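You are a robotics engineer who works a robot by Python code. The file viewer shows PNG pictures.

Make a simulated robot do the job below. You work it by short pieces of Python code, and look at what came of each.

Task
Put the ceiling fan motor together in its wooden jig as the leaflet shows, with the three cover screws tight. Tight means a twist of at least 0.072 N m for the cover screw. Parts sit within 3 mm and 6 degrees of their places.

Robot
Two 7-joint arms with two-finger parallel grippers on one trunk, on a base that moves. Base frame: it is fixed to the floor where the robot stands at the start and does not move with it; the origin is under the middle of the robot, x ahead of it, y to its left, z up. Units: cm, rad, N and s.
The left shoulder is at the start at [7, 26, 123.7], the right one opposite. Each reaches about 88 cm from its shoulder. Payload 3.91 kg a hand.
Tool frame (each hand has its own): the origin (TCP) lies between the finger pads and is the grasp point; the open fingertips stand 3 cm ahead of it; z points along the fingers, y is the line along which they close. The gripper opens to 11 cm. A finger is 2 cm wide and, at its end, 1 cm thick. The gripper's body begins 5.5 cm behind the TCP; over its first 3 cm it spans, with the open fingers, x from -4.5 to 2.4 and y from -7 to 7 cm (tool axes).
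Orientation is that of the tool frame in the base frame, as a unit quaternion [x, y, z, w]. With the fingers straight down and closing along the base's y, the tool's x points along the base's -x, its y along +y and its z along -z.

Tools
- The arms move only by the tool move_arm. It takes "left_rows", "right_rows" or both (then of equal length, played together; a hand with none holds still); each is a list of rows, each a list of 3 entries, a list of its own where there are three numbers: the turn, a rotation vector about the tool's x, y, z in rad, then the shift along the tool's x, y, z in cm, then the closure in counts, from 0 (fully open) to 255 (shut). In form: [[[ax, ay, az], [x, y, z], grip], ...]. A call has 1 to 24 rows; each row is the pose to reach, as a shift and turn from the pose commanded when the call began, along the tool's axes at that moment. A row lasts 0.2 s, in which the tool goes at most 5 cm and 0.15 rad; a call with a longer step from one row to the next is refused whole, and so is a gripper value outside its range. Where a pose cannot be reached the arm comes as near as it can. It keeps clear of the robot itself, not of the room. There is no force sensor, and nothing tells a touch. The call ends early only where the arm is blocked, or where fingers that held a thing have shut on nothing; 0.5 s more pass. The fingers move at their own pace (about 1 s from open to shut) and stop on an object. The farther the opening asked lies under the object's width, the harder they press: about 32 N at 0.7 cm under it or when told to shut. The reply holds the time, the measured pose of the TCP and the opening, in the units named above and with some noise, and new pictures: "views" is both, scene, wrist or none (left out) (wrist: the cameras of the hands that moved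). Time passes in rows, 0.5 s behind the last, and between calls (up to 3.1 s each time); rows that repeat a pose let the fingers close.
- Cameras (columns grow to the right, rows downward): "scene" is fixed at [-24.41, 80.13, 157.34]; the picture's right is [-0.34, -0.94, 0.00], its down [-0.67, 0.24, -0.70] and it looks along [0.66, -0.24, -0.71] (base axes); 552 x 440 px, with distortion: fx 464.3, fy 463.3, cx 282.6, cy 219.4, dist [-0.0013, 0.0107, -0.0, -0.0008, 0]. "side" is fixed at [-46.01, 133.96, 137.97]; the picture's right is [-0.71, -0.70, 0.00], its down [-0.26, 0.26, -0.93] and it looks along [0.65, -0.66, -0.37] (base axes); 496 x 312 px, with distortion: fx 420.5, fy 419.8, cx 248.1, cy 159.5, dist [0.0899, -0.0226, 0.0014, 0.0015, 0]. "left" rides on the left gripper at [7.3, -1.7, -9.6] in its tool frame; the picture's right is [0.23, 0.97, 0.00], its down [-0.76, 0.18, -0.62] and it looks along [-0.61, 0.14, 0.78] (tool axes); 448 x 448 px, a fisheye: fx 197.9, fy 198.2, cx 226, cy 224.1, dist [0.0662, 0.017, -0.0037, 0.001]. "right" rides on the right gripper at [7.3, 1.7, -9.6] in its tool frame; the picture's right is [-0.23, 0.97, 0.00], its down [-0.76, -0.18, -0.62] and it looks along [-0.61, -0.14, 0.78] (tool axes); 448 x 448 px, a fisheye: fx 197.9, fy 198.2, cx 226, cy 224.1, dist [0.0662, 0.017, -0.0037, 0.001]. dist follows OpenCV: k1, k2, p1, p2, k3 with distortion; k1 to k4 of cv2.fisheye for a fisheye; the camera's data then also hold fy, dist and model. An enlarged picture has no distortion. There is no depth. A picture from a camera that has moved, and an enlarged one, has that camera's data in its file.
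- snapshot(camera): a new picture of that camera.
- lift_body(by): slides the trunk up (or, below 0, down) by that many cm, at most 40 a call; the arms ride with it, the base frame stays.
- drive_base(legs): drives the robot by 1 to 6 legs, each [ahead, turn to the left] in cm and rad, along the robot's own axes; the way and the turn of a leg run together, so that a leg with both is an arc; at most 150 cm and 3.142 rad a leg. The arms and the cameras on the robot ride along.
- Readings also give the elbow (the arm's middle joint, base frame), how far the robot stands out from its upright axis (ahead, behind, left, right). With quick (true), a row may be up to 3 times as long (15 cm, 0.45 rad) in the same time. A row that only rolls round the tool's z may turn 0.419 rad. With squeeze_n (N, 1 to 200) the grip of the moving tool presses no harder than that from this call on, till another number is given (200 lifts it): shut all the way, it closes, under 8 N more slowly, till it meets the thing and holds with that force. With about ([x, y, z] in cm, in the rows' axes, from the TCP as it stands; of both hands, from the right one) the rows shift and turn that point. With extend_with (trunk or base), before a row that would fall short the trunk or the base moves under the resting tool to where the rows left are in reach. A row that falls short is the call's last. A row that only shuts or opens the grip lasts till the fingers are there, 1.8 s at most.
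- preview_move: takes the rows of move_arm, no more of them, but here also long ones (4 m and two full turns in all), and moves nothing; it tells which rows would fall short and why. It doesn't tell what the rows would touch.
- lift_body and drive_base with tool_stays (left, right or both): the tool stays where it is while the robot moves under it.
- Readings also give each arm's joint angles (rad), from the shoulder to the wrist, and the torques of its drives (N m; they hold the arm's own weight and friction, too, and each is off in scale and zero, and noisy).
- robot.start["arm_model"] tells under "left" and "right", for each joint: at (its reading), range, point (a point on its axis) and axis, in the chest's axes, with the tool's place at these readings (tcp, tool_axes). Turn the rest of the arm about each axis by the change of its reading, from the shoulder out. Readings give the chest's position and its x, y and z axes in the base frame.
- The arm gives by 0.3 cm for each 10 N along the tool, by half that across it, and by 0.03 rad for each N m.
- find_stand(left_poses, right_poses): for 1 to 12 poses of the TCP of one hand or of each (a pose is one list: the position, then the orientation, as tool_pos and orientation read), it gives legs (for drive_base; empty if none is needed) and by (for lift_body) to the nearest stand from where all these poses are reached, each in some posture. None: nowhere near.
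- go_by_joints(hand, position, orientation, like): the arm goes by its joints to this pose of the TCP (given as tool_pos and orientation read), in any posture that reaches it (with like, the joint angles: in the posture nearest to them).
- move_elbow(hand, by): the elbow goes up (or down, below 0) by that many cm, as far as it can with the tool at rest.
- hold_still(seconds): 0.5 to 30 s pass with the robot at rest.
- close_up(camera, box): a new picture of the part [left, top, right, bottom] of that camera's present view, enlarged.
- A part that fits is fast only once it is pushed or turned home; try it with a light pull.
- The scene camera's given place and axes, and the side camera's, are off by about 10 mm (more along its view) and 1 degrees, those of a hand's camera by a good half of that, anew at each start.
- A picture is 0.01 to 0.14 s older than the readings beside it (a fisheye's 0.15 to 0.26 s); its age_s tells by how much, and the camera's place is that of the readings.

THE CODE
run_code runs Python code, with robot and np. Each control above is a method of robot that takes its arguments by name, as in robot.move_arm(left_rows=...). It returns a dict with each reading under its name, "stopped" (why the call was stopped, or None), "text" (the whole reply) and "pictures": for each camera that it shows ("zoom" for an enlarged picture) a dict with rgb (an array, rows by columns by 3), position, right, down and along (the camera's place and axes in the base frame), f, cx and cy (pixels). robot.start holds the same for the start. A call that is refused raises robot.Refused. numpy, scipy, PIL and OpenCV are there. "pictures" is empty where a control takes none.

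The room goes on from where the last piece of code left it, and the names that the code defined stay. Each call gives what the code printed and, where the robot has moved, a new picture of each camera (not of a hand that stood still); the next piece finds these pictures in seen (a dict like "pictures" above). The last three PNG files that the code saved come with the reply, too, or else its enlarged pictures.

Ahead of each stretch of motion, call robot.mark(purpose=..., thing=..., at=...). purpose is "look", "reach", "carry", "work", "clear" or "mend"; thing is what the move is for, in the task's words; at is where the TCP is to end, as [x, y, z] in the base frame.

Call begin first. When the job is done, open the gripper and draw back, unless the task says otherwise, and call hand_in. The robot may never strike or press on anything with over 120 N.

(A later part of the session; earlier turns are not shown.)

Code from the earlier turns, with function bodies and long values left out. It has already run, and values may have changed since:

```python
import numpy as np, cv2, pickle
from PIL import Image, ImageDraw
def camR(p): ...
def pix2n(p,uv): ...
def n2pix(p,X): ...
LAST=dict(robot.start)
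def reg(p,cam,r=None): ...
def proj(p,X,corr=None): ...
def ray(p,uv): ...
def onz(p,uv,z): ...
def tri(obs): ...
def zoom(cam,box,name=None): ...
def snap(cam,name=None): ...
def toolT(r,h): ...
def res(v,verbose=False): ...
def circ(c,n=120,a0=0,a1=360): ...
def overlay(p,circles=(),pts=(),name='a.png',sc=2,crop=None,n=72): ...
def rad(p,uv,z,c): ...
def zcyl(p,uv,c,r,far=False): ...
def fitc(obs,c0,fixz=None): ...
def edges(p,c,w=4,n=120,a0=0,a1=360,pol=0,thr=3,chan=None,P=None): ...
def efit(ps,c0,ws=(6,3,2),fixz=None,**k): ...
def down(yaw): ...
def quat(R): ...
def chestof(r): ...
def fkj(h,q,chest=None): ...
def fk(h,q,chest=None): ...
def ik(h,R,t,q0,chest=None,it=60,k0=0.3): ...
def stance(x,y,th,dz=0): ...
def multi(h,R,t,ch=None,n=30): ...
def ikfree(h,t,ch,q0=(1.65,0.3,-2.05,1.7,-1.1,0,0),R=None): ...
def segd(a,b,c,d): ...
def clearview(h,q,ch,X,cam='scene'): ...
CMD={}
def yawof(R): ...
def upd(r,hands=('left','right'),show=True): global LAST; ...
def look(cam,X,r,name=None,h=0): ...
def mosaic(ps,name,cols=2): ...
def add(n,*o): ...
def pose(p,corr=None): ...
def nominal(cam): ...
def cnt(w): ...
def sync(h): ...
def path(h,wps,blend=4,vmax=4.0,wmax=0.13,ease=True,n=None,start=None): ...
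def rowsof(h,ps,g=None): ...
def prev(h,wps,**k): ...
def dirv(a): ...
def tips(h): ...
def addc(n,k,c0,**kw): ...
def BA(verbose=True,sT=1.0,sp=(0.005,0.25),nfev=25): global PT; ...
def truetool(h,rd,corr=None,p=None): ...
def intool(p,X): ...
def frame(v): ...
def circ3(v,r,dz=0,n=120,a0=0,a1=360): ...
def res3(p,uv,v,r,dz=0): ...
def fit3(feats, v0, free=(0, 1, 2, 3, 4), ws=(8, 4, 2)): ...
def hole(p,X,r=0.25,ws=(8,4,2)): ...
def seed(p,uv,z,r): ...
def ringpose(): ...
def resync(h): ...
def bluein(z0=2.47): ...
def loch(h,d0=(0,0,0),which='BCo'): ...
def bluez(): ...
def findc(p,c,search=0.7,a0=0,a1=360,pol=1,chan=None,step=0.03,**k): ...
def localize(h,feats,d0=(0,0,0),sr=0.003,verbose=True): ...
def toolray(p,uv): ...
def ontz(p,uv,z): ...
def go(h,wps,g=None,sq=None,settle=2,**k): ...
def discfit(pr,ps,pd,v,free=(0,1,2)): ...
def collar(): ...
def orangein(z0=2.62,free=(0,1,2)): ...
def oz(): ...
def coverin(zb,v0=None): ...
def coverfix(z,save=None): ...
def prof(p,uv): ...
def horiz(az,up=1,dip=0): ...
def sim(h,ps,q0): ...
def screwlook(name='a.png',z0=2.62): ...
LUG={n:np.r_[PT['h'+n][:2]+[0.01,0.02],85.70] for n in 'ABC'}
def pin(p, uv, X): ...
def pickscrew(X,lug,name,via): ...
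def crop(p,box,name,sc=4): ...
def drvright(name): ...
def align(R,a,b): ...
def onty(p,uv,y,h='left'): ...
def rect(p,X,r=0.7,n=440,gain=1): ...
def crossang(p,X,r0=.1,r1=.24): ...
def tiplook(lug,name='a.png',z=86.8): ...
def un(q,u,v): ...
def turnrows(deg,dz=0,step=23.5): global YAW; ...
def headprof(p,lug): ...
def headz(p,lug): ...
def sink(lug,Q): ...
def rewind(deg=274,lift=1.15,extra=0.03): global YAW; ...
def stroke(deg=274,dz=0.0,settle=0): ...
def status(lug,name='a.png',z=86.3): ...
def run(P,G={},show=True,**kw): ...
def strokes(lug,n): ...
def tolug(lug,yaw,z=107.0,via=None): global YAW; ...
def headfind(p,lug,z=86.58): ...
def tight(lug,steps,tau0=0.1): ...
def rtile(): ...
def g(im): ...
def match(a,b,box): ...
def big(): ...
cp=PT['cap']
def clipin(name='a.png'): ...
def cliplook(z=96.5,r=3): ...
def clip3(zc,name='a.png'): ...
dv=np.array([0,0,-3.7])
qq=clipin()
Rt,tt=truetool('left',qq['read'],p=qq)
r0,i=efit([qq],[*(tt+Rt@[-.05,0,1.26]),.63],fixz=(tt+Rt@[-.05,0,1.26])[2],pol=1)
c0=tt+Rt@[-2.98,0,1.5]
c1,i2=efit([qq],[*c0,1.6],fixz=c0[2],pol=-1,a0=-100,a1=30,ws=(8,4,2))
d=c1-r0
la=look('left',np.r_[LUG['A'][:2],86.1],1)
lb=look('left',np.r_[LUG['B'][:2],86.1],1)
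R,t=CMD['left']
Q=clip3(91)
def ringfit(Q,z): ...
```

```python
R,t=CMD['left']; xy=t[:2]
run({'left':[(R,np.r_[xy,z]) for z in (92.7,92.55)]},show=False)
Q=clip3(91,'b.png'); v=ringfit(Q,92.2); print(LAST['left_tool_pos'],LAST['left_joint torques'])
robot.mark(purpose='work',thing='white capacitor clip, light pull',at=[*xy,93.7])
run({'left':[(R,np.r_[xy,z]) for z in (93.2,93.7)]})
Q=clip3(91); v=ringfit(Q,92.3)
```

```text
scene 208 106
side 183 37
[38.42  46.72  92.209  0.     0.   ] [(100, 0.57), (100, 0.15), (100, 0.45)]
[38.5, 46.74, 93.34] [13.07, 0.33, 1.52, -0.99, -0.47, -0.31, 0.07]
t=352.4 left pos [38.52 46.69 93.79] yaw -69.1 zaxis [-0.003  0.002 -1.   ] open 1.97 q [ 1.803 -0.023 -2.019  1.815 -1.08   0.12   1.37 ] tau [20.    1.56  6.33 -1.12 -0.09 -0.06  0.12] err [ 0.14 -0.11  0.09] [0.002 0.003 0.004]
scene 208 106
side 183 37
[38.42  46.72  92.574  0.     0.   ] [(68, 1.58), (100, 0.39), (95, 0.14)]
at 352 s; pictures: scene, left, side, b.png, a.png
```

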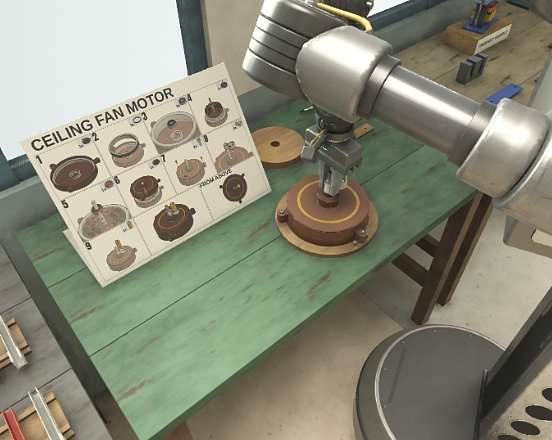

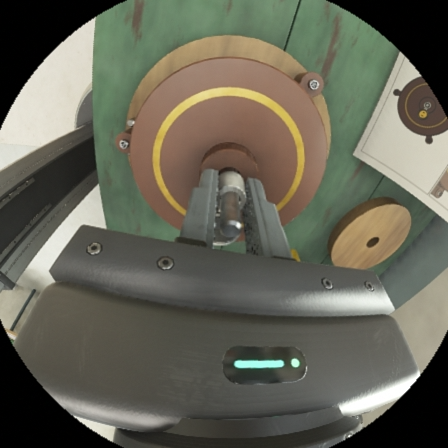

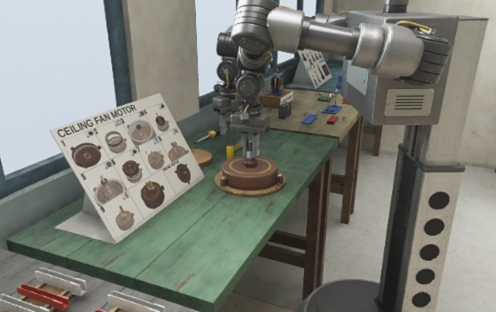

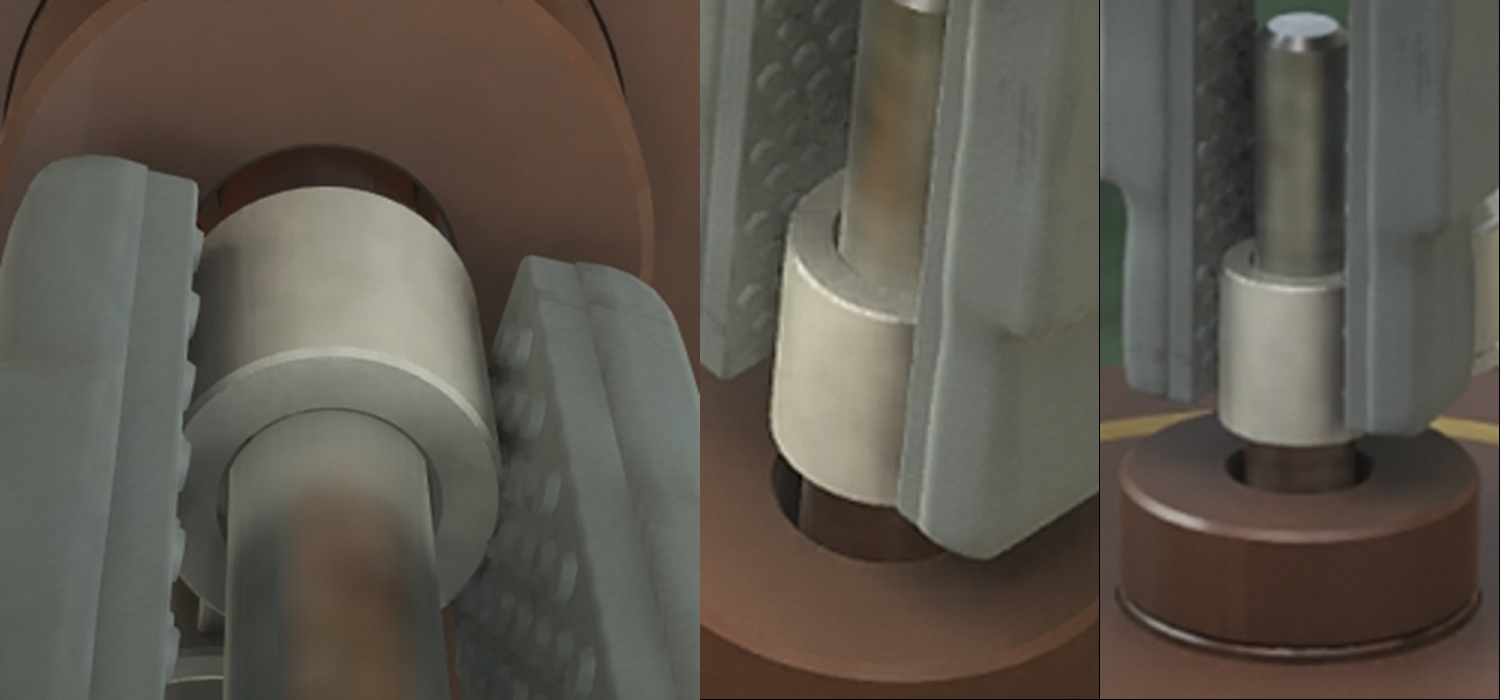

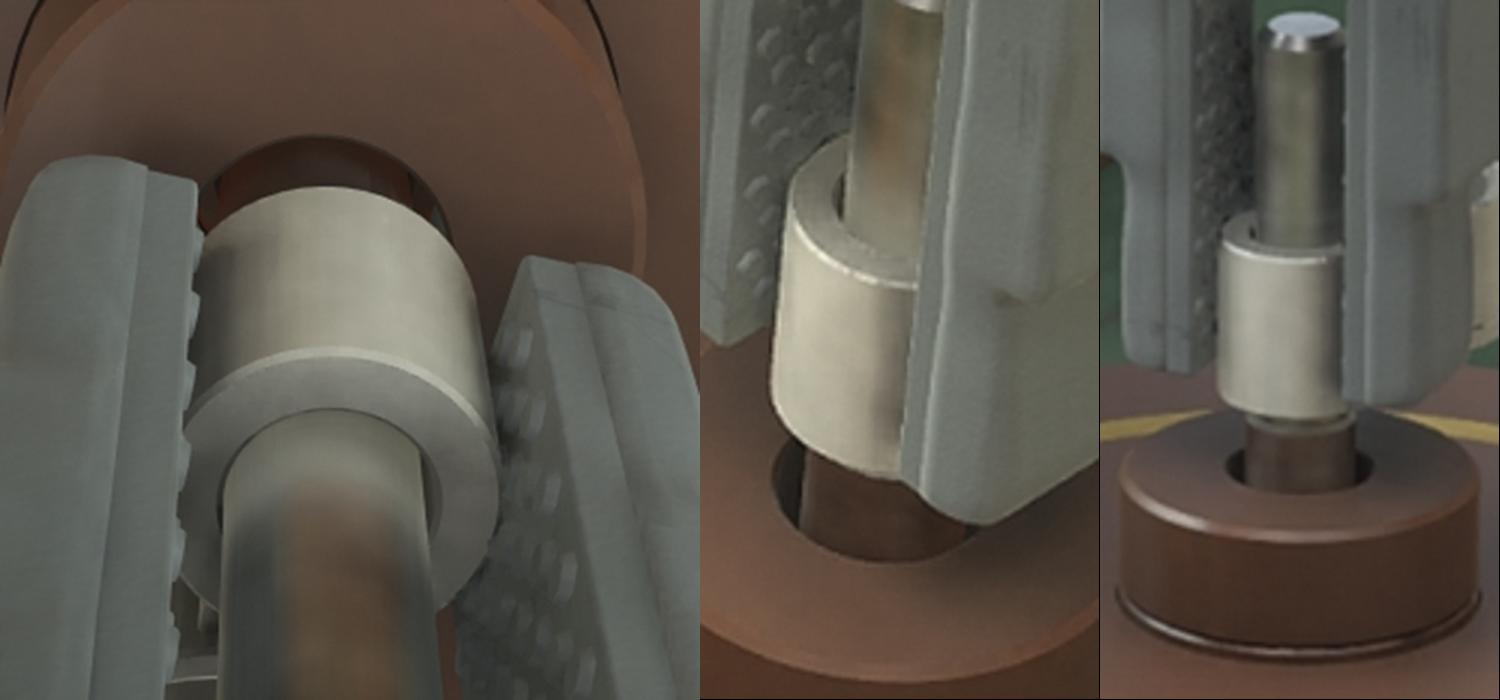

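```python
robot.mark(purpose='work',thing='white capacitor clip, pressed home again',at=[*xy,93.35])
run({'left':[(R,np.r_[xy,z]) for z in (94.5,95.0,94.3,93.6,93.1,92.6,92.15)]},show=False)
Q=clip3(91,'b.png'); v=ringfit(Q,92.2); print(LAST['left_tool_pos'],LAST['left_joint torques'])
robot.mark(purpose='work',thing='white capacitor clip, light pull',at=[*xy,93.7])
run({'left':[(R,np.r_[xy,z]) for z in (92.8,93.22)]},show=False)
Q=clip3(91,'a.png'); v=ringfit(Q,92.2); print(LAST['left_tool_pos'],LAST['left_joint torques'],LAST['left_opening'])
```

```text
scene 208 106
side 183 37
[38.42  46.72  92.207  0.     0.   ] [(100, 0.19), (100, 0.61), (98, 0.34)]
[38.47, 46.85, 93.4] [9.5, 0.11, 0.1, -0.25, 0.17, -0.15, 0.1]
scene 208 106
side 183 37
[38.42  46.72  92.236  0.     0.   ] [(100, 0.23), (100, 0.18), (95, 0.69)]
[38.49, 46.86, 93.4] [19.0, 1.53, 5.99, -0.93, -0.05, -0.01, 0.14] 1.96
at 355 s; pictures: scene, left, side, b.png, a.png
```

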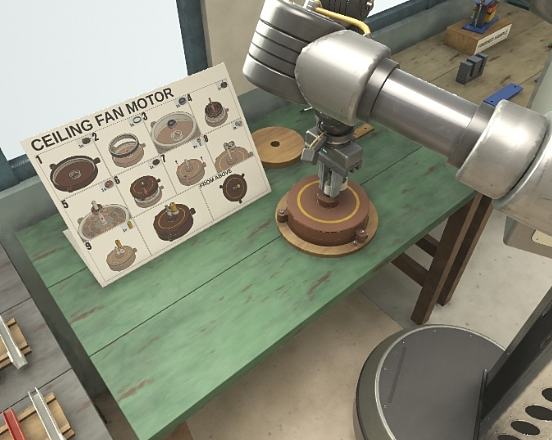

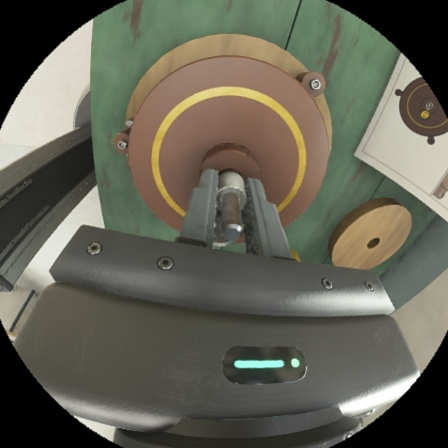

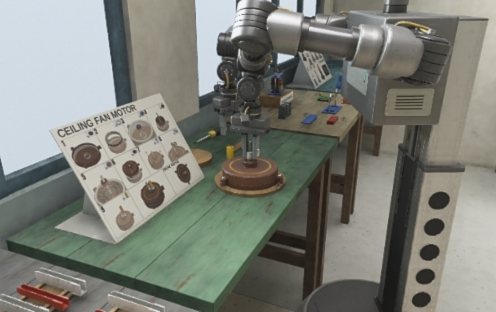

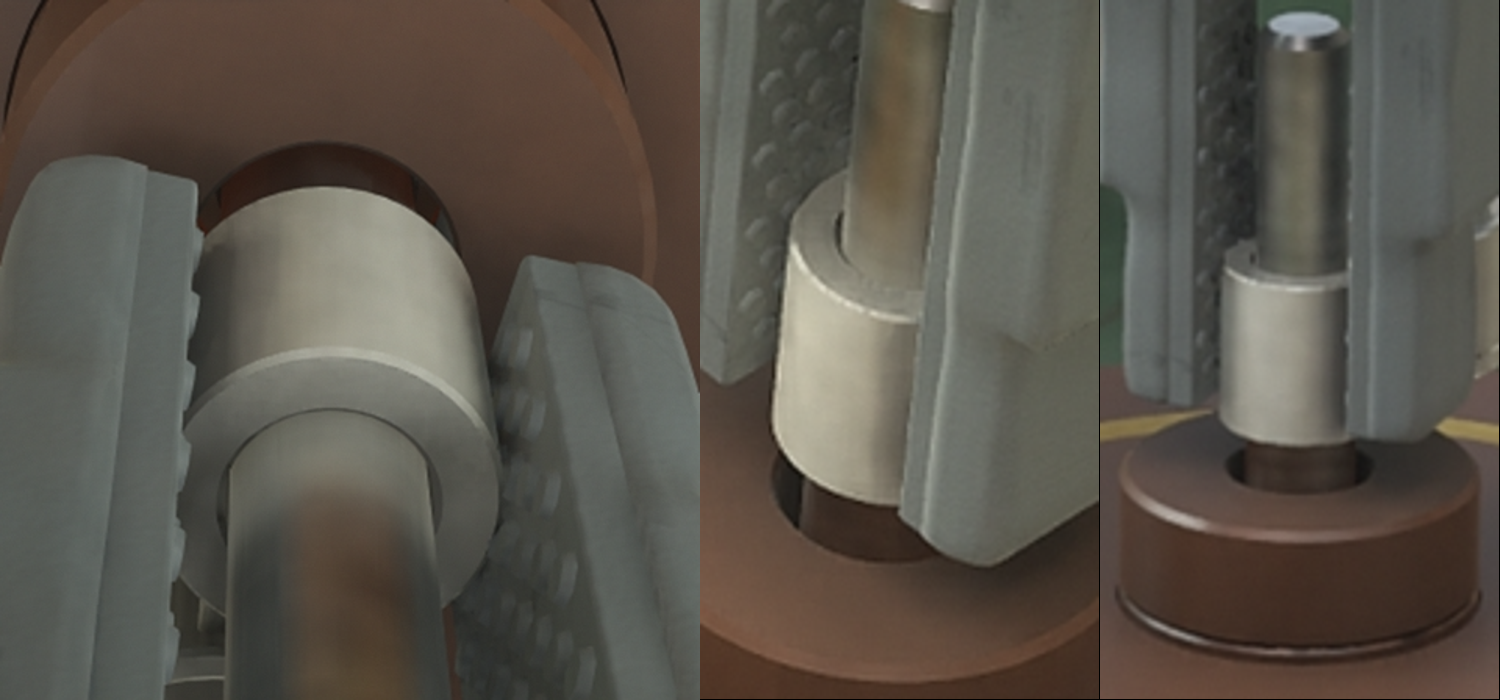

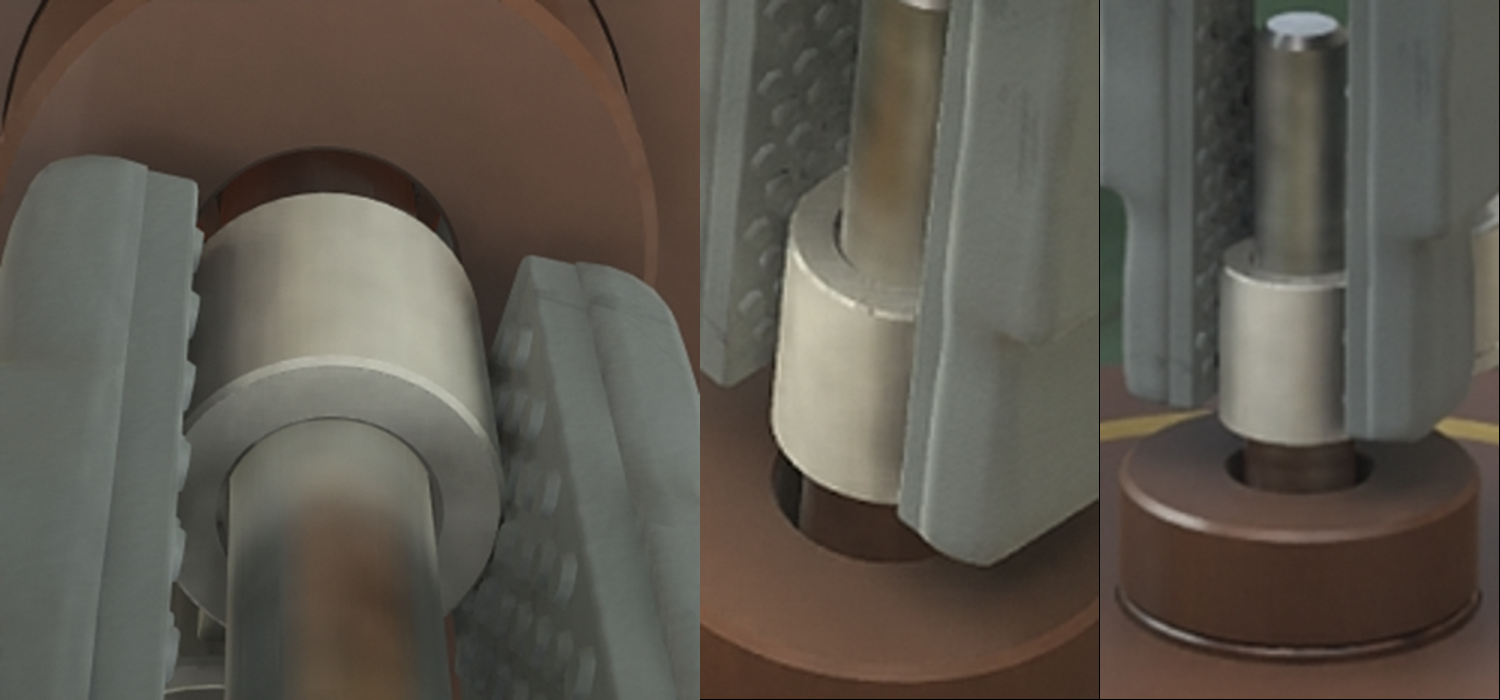

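```python
run({'left':[(R,np.r_[xy,z]) for z in (93.22,93.22,93.22,93.4,93.62)]},show=False,squeeze_n=2)
Q=clip3(91,'a.png'); v=ringfit(Q,92.3); print(LAST['left_tool_pos'],LAST['left_joint torques'],LAST['left_opening'])
```

```text
scene 208 106
side 183 37
[38.42  46.72  92.526  0.     0.   ] [(55, 1.68), (100, 0.34), (89, 0.33)]
[38.49, 46.75, 93.61] [19.72, 1.74, 6.53, -1.43, -0.04, 0.04, 0.11] 2.07
at 356 s; pictures: scene, left, side, a.png
```

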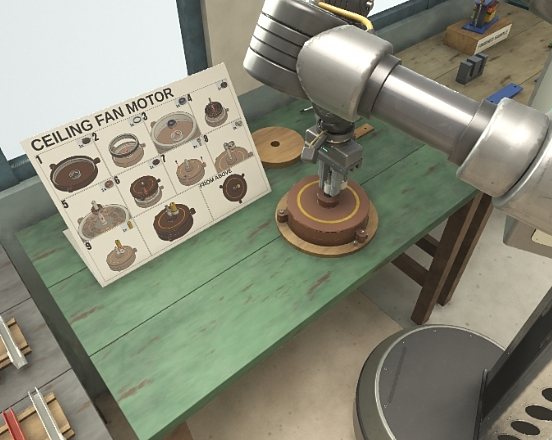

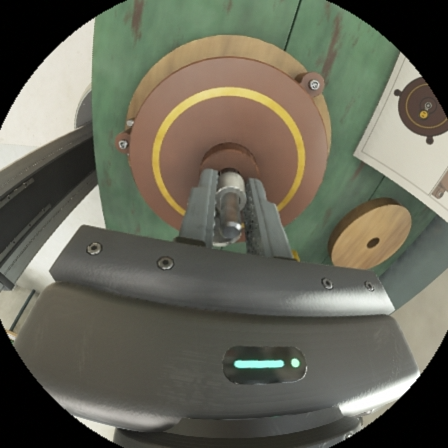

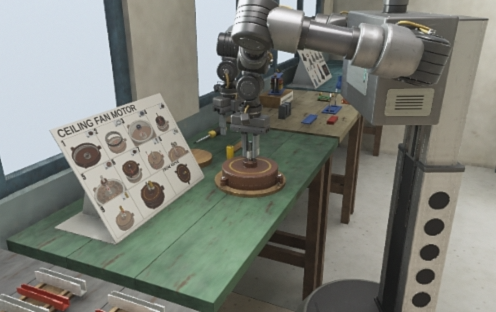

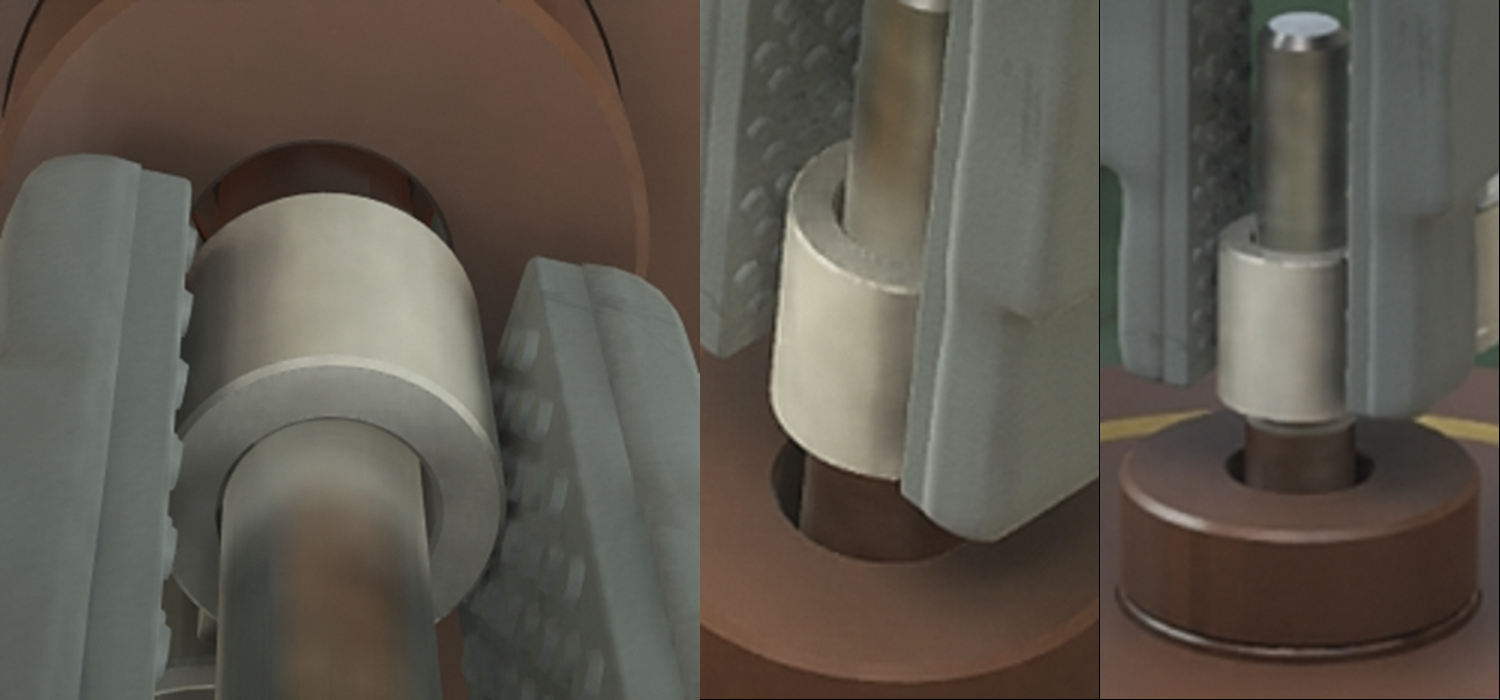

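```python
robot.mark(purpose='work',thing='white capacitor clip, pressed home',at=[*xy,93.3])
run({'left':[(R,np.r_[xy,z]) for z in (93.55,93.3,93.0,92.7)]},show=False,squeeze_n=200)
Q=clip3(91,'a.png'); v=ringfit(Q,92.2); print(LAST['left_tool_pos'],LAST['left_joint torques'],LAST['left_opening'])
```

```text
scene 208 106
side 183 37
[38.42  46.72  92.212  0.     0.   ] [(100, 0.18), (100, 0.42), (96, 0.32)]
[38.42, 46.75, 93.34] [13.73, 0.13, 2.55, -0.43, -0.31, 0.1, 0.17] 2.0
at 357 s; pictures: scene, left, side, a.png
```

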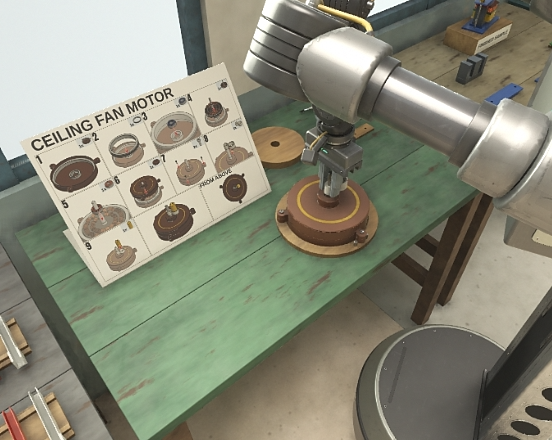

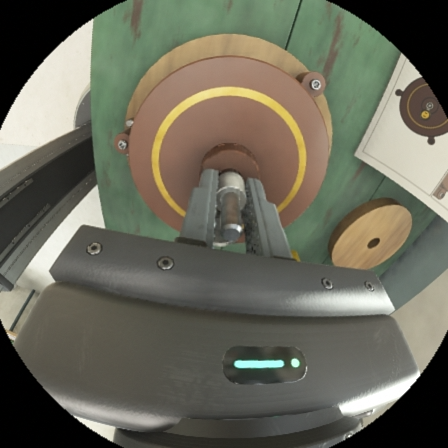

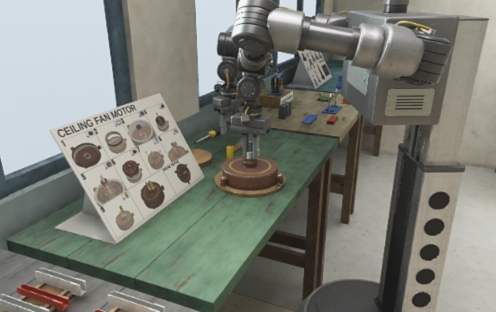

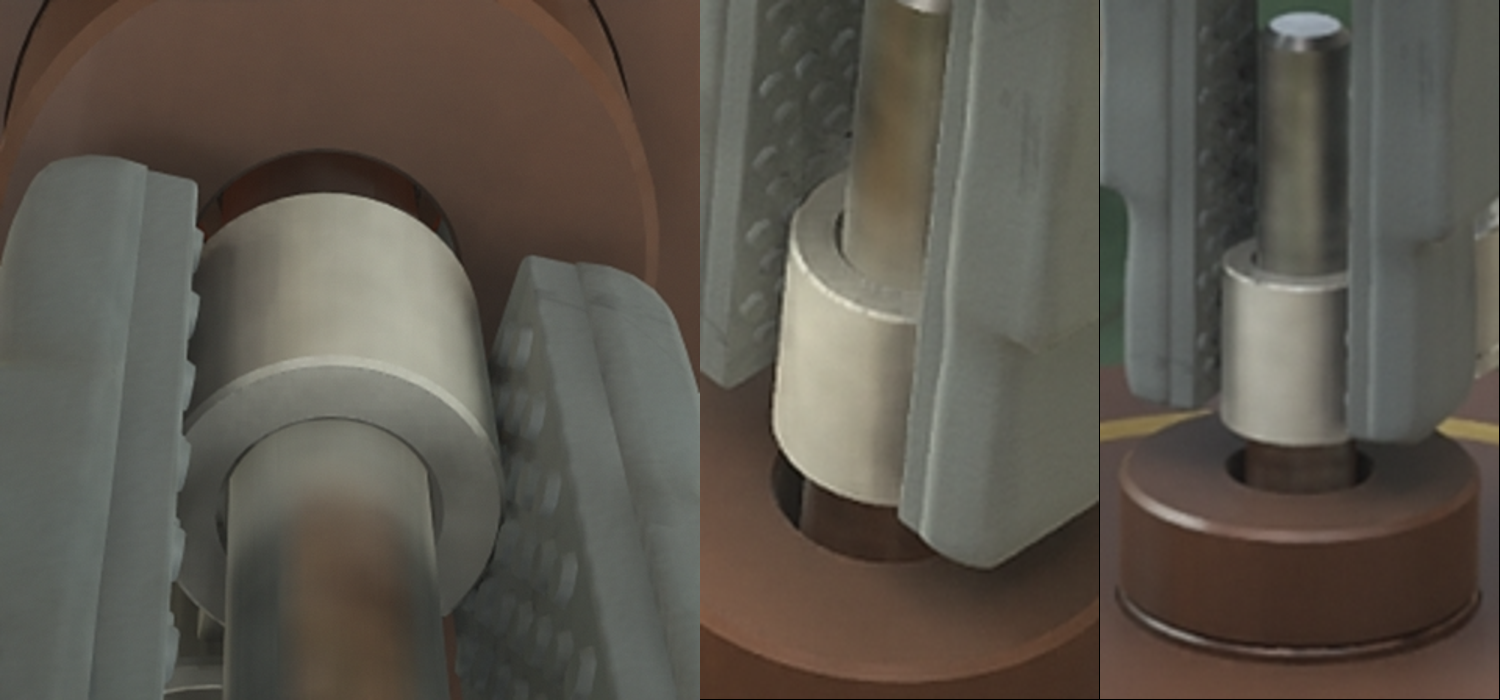

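```python
robot.mark(purpose='clear',thing='white capacitor clip',at=[28,74,111])
run({'left':[(R,np.r_[xy,93.15]),(R,np.r_[xy,93.15])]},{'left':[255,cnt(4.8)]},show=False)
print(LAST['left_opening'])
pl=path('left',[(R,np.r_[xy,102.5]),(down(-80),[33,57,108]),(down(-100),[28,74,111])],blend=2.5)
Rr,tr=CMD['right']; tg=np.array([tr[0]-.2,tr[1]+.02,87.45])
pr=path('right',[(down(-181.8),tg)],vmax=2.2)
robot.mark(purpose='reach',thing='yellow capacitor',at=list(tg))
run({'left':pl,'right':[CMD['right']]*(len(pl)-len(pr)-1)+pr})
def capin():
    R,t=toolT(LAST,'right'); return look('right',t+R@[0,0,3],2.6,h=2.6)
qc=capin(); s=look('scene',[39,45.3,92],3); d=look('side',[39,45.3,92],3); s2=look('scene',[*cp[:2],85],3); mosaic([qc,s,d,s2],'a.png')
```

```text
4.79
t=360.7 left pos [ 28.1   73.96 111.12] yaw -100.1 zaxis [-0.003  0.003 -1.   ] open 4.79 q [ 2.196  0.463 -2.246  1.6   -1.19   0.539  0.068] tau [19.85 -3.42  5.57 -3.88  0.1  -0.03  0.09] err [ 0.1  -0.04  0.12] [ 0.003  0.003 -0.001]
t=360.7 right pos [56.52 38.5  87.54] yaw 178.4 zaxis [ 0. -0. -1.] open 4.76 q [ 1.623  0.377 -2.03   1.738 -1.127 -0.024  0.611] tau [21.36  0.69  9.16  0.79 -0.04  0.01  0.09] err [0.156 0.025 0.09 ] [0.    0.    0.003]
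at 361 s; pictures: scene, right, left, side, a.png
```

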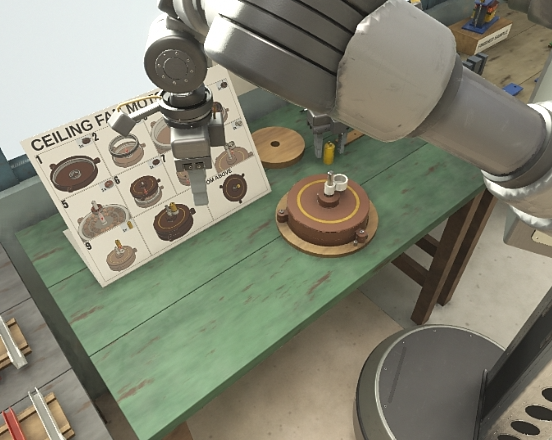

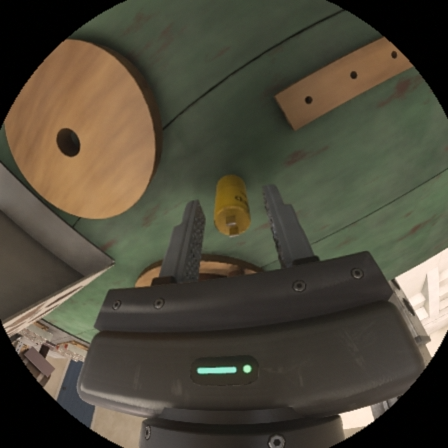

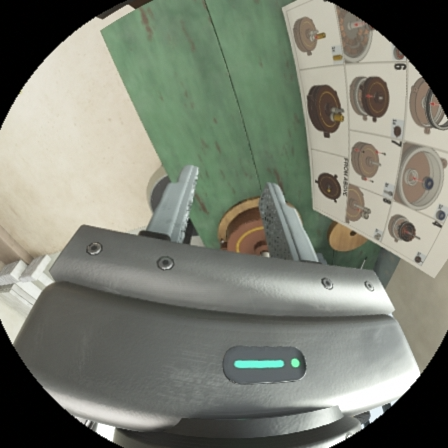

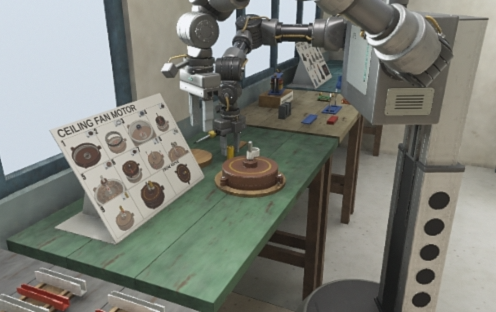

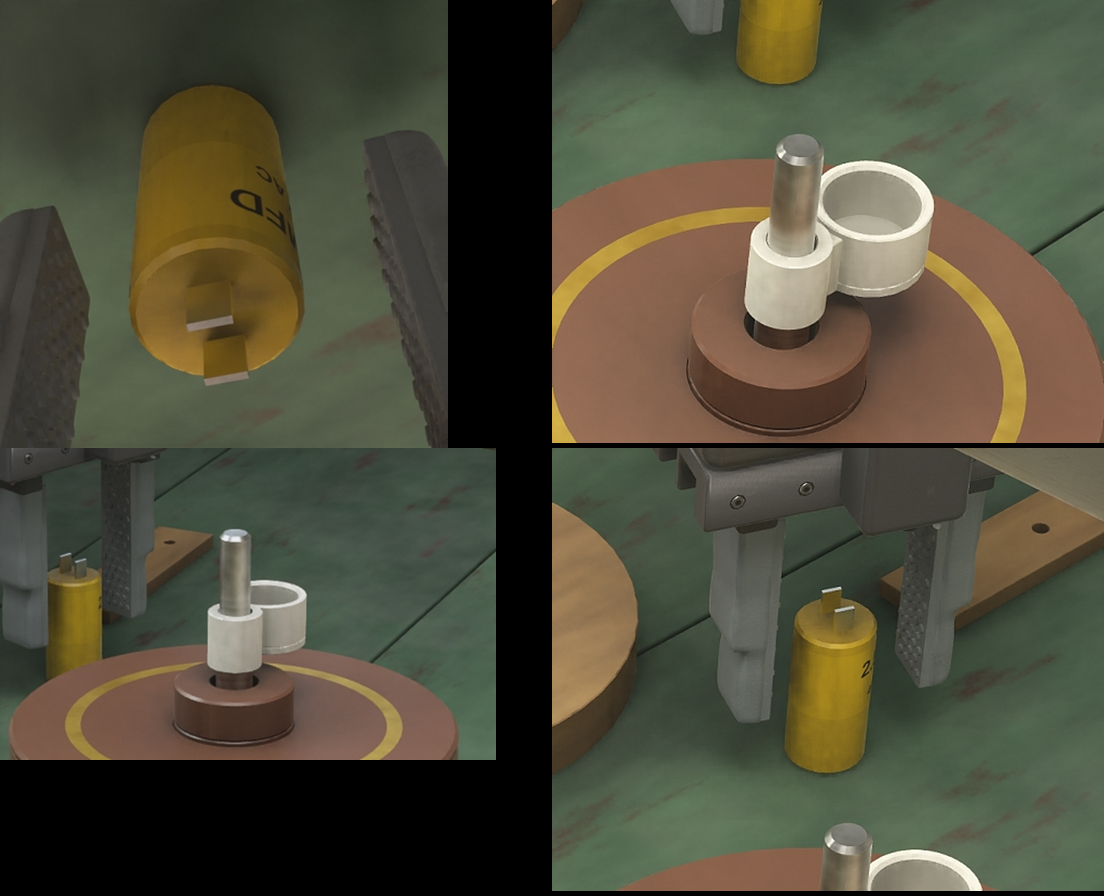

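```python
def cupfit(s,d,c0=(39.47,43.95,92.0)):
    fe=[(s,1.6,0,dict(a0=-115,a1=30,pol=-1)),(s,1.6,-1.88,dict(a0=185,a1=235,pol=-1)),(d,1.6,0,dict(a0=-135,a1=-10,pol=-1)),(d,1.6,-1.88,dict(a0=120,a1=215,pol=-1))]
    return fit3(fe,[*c0,0,0],free=(0,1,2),ws=(8,4,2))
def ringfit2(s,d,c0=(38.44,46.7,92.21)):
    fe=[(s,1.05,0,dict(a0=20,a1=60,pol=-1)),(s,1.05,-2.12,dict(a0=70,a1=225,pol=-1)),(d,1.05,-2.12,dict(a0=55,a1=215,pol=-1))]
    return fit3(fe,[*c0,0,0],free=(0,1,2),ws=(8,4,2))
vc,q1=cupfit(s,d); vr,q2=ringfit2(s,d); print(vc,q1,vr,q2); dd=vc-vr; print(np.degrees(np.arctan2(dd[1],dd[0])),np.hypot(*dd[:2]))
overlay(s,[np.r_[vc[:3],1.6],np.r_[vc[:2],vc[2]-1.88,1.6],np.r_[vr[:3],1.05],np.r_[vr[:2],vr[2]-2.12,1.05]],name='a.png',sc=4,crop=(170,120,410,350))
cc=onz(qc,[217,307],86.9)[0]; ct,i=efit([qc],[*cc[:2],86.9,1.25],fixz=86.9,pol=-1,chan=[1,0,-1],a0=80,a1=280,ws=(10,5,2)); print(ct,i,intool(qc,ct))
cb,i=efit([qc],[*ct[:2],82.05,1.25],fixz=82.05,pol=-1,chan=[1,0,-1],a0=-80,a1=60,ws=(10,5,2)); print(cb,i,intool(qc,cb))
bl=intool(qc,onz(qc,[[210,323],[227,379]],87.75)); print(bl)
overlay(qc,[ct,cb],name='b.png'); S_clip=(s,d)
zs=[zoom('left',[298,80,354,136]),zoom('left',[300,158,356,214]),zoom('left',[330,176,386,232]),zoom('left',[286,6,342,62])]
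mosaic([{'rgb':np.rot90(z['rgb'])} for z in zs],'c.png')
```

```text
[39.429 43.917 91.971  0.     0.   ] [(100, 0.3), (100, 0.61), (92, 0.1), (90, 1.09)] [38.477 46.671 92.185  0.     0.   ] [(100, 0.18), (100, 0.08), (100, 0.22)]
-70.92782038238603 2.913541490584111
[56.408 38.35  86.9    1.242] [(117, 0.004)] [ 0.132 -0.062  0.586]
[56.375 38.359 82.05   1.245] [(120, 0.001)] [ 0.101 -0.06   5.436]
[[ 0.591 -0.068 -0.264]
 [-0.431 -0.055 -0.264]]
at 361 s; pictures: a.png, b.png, c.png
```

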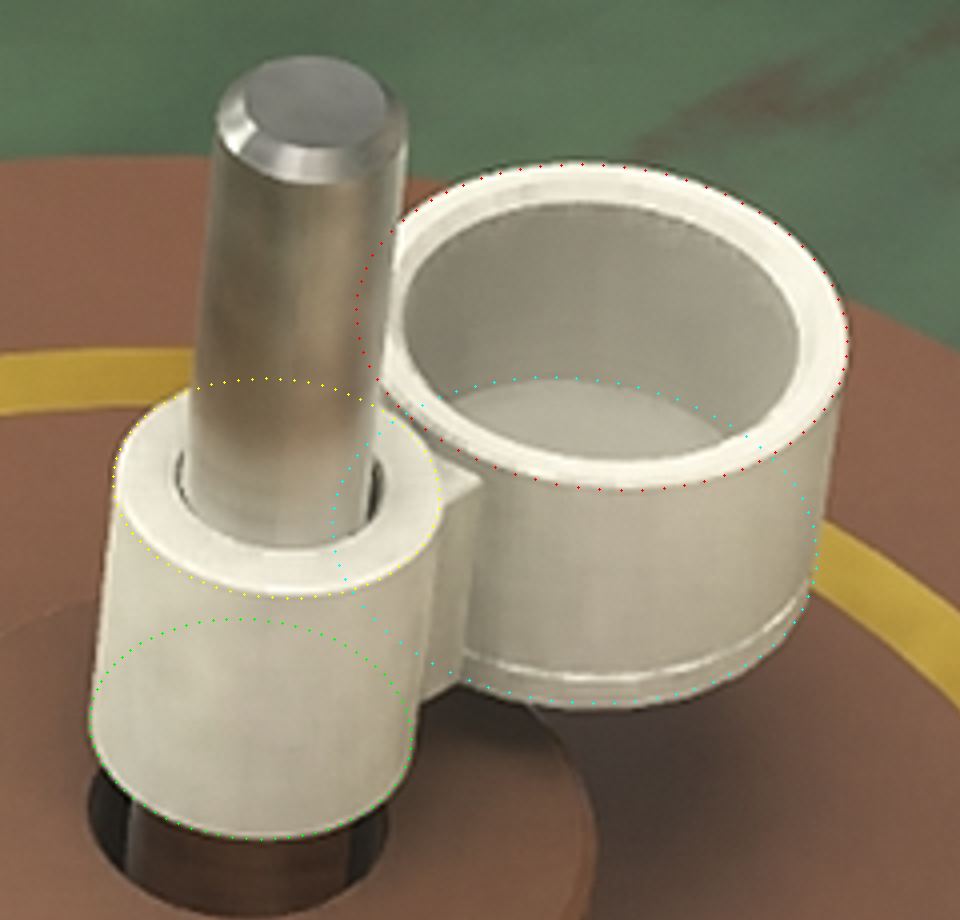

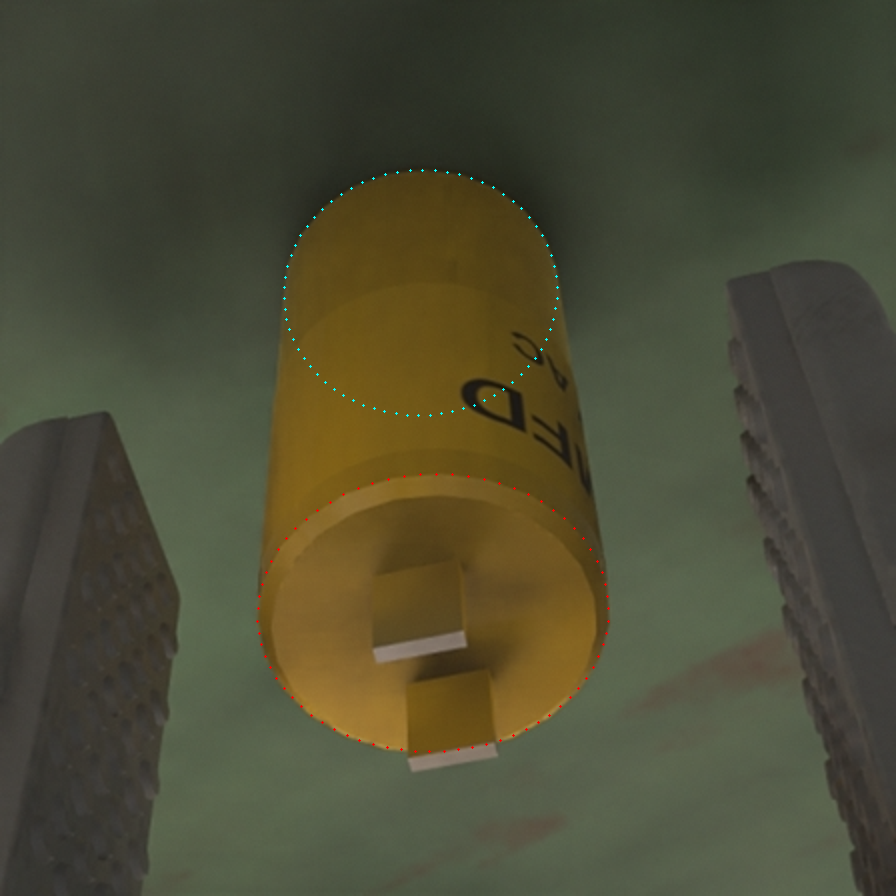

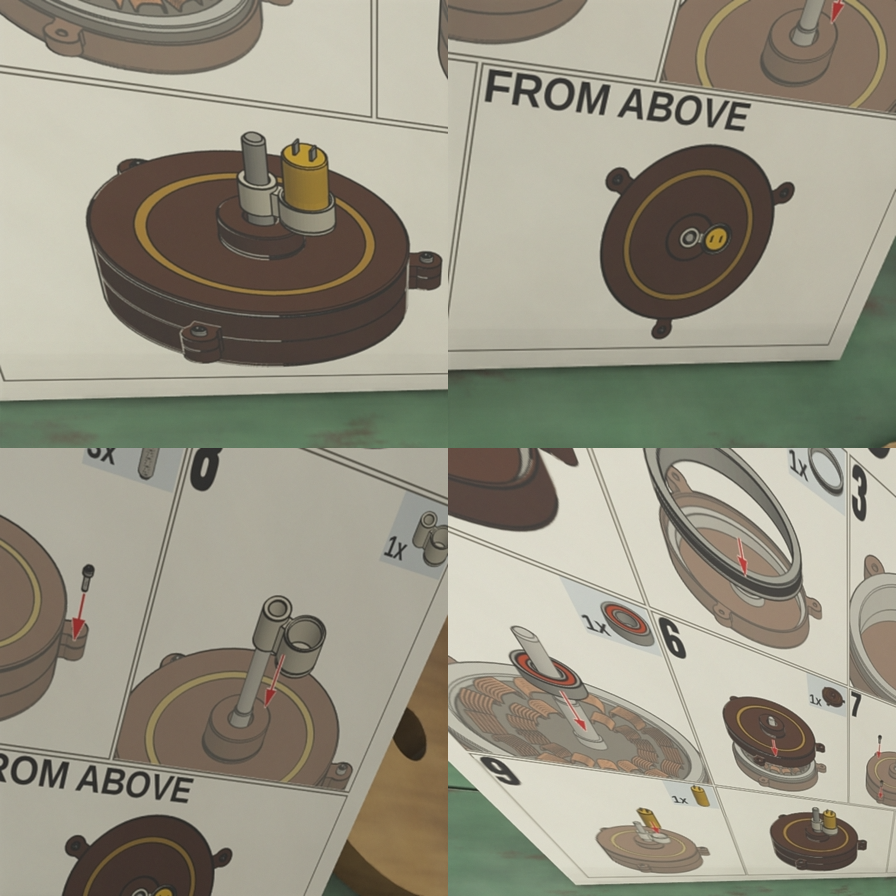

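```python
run({'right':[CMD['right']]},{'right':255},squeeze_n=20,show=False); print(LAST['right_opening'])
assert 2.1<LAST['right_opening']<2.7
R,t=CMD['right']; hv=np.array([39.45,44.0,99.6])
wr=[(down(-188),[t[0]-.5,t[1]+.1,96]),(down(-232),[45,41.5,101.5]),(down(-249.8),hv)]
prev('right',wr)
robot.mark(purpose='carry',thing="yellow capacitor, to the clip's cup",at=list(hv))
go('right',wr,settle=2)
def cap3(zc,name='a.png'):
    R,t=toolT(LAST,'right'); Q={'right':look('right',t+R@[0,0,4],2.6,h=3.6)}
    X=[39.3,44.3,zc]; Q.update({c:look(c,X,1) for c in('scene','side')})
    W=Image.new('RGB',(1600,700)); W.paste(Image.fromarray(Q['right']['rgb']).resize((700,700),Image.BICUBIC),(-50,0))
    for i,c in enumerate(('scene','side')):
        u,v=np.round(proj(Q[c],X)[0]).astype(int)
        W.paste(Image.fromarray(Q[c]['rgb']).crop((u-100,v-140,u+100,v+140)).resize((500,700),Image.BICUBIC),(600+500*i,0))
    W.save(name); return Q
Q=cap3(94)
```

```text
2.4
12 rows: every row is in reach
t=365.2 right pos [39.47 44.04 99.73] yaw 110.2 zaxis [-0.005  0.003 -1.   ] open 2.4 q [ 1.847  0.028 -1.84   1.894 -1.232  0.18   2.318] tau [19.55  2.26  9.16 -0.36  0.13 -0.02 -0.02] err [0.02 0.04 0.13] [0.003 0.005 0.   ]
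at 365 s; pictures: scene, right, side, a.png
```

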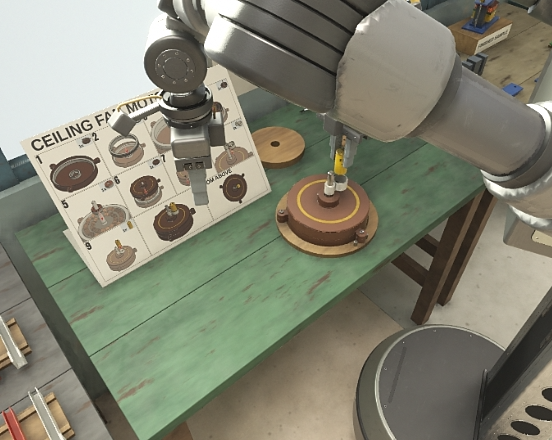

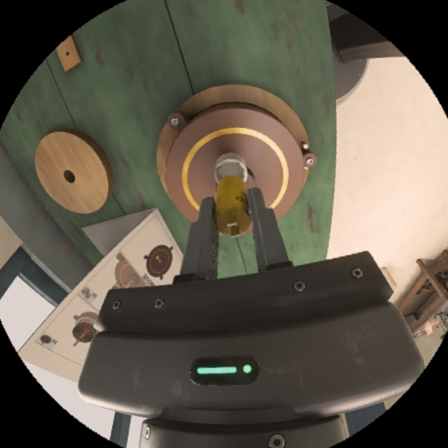

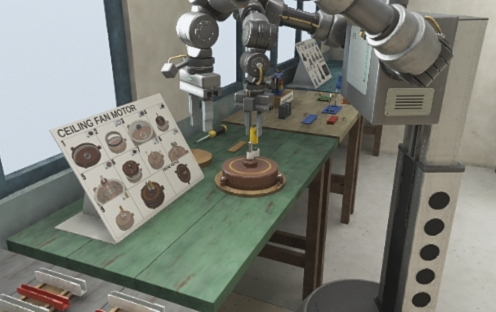

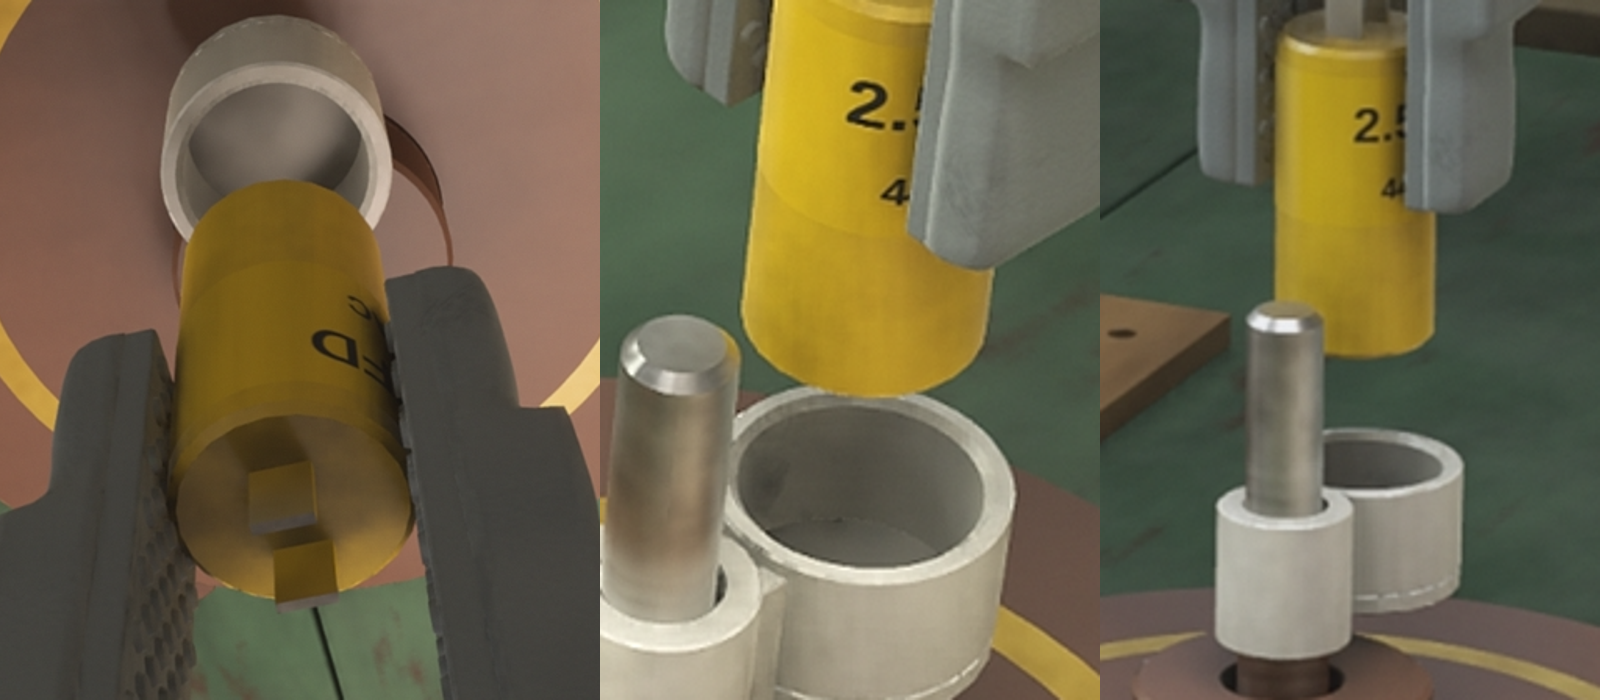

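```python
YC=[1,0,-1]
def capfit(Q,z0):
    s,d=Q['scene'],Q['side']; q=Q['right']
    fe=[(s,1.25,0,dict(a0=95,a1=225,pol=-1,chan=YC)),(d,1.25,0,dict(a0=125,a1=215,pol=-1,chan=YC))]
    v,e=fit3(fe,[39.45,44.0,z0,0,0],free=(0,1,2),ws=(12,6,3,2)); print('foot',v,e)
    vc,e=cupfit(s,d); print('cup',vc,e,'diff',(v-vc)[:3])
    Rt,tt=truetool('right',q['read'],p=q); f0=tt+Rt@[.1,0,5.44]
    f,e=efit([q],[*f0,1.25],fixz=f0[2],pol=-1,chan=YC,a0=-150,a1=-10,ws=(10,5,2)); print('foot r',f,e,intool(q,f))
    zc=f[2]-(v[2]-vc[2])-.08
    c=findc(q,[*f[:2],zc,1.29],pol=1,a0=-160,a1=0,search=.6); c,e=efit([q],c,fixz=zc,pol=1,a0=-160,a1=0,ws=(3,2)); print('cup r',c,e,'diff',(f-c)[:3])
    zb=f[2]-(v[2]-vc[2])-1.88
    c2=findc(q,[*f[:2],zb,1.6],pol=1,chan=[1,-1,0],a0=-150,a1=-10,search=.6); c2,e=efit([q],c2,fixz=zb,pol=1,chan=[1,-1,0],a0=-150,a1=-10,ws=(3,2),thr=1.5); print('cup bottom r',c2,e,'diff',(f-c2)[:3])
    overlay(q,[f,c,c2,np.r_[c2[:2],zb+1.88,1.6]],name='b.png'); return v,vc,f,c
o=capfit(Q,94.3)
```

```text
foot [39.552 44.069 94.199  0.     0.   ] [(100, 0.04), (100, 0.18)]
cup [39.403 43.925 91.975  0.     0.   ] [(86, 0.47), (100, 0.37), (92, 0.29), (91, 0.78)] diff [0.149 0.143 2.224]
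foot r [39.394 44.129 94.184  1.242] [(120, 0.003)] [0.05  0.002 5.44 ]
cup r [39.452 43.855 91.88   1.282] [(113, 0.001)] diff [-0.058  0.275  2.304]
cup bottom r [39.449 43.841 90.08   1.561] [(91, 0.005)] diff [-0.054  0.288  4.104]
at 365 s; pictures: b.png
```

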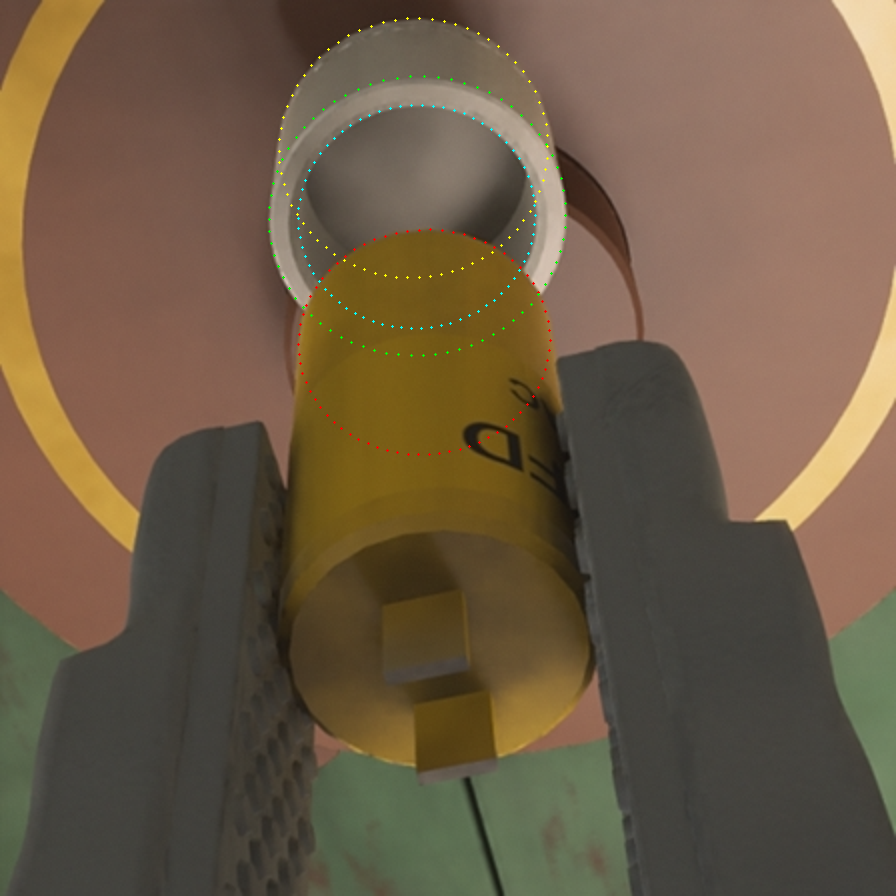

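```python
R,t=CMD['right']; dv=np.array([.02,-.19,-1.75])
run({'right':[(R,t+dv*np.array([1,1,s])) for s in (.5,.9,1,1)]})
Q=cap3(93); o=capfit(Q,92.45)
```

```text
t=366.0 right pos [39.59 43.73 98.03] yaw 110.2 zaxis [-0.005  0.003 -1.   ] open 2.4 q [ 1.812  0.031 -1.861  1.897 -1.223  0.14   2.313] tau [19.64  2.09  9.3  -0.29 -0.02 -0.07  0.08] err [ 0.12 -0.08  0.18] [0.003 0.005 0.   ]
foot [39.751 43.677 92.427  0.     0.   ] [(100, 0.06), (100, 0.22)]
cup [39.442 43.902 91.922  0.     0.   ] [(30, 0.54), (100, 0.2), (34, 0.72), (91, 0.18)] diff [ 0.309 -0.225  0.505]
foot r [39.446 43.803 92.584  1.252] [(120, 0.001)] [ 0.041 -0.001  5.44 ]
cup r [39.36  43.588 91.999  1.26 ] [(76, 0.01)] diff [0.086 0.215 0.585]
cup bottom r [39.298 43.808 90.199  1.552] [(91, 0.005)] diff [ 0.148 -0.005  2.385]
at 366 s; pictures: scene, right, side, a.png, b.png
```

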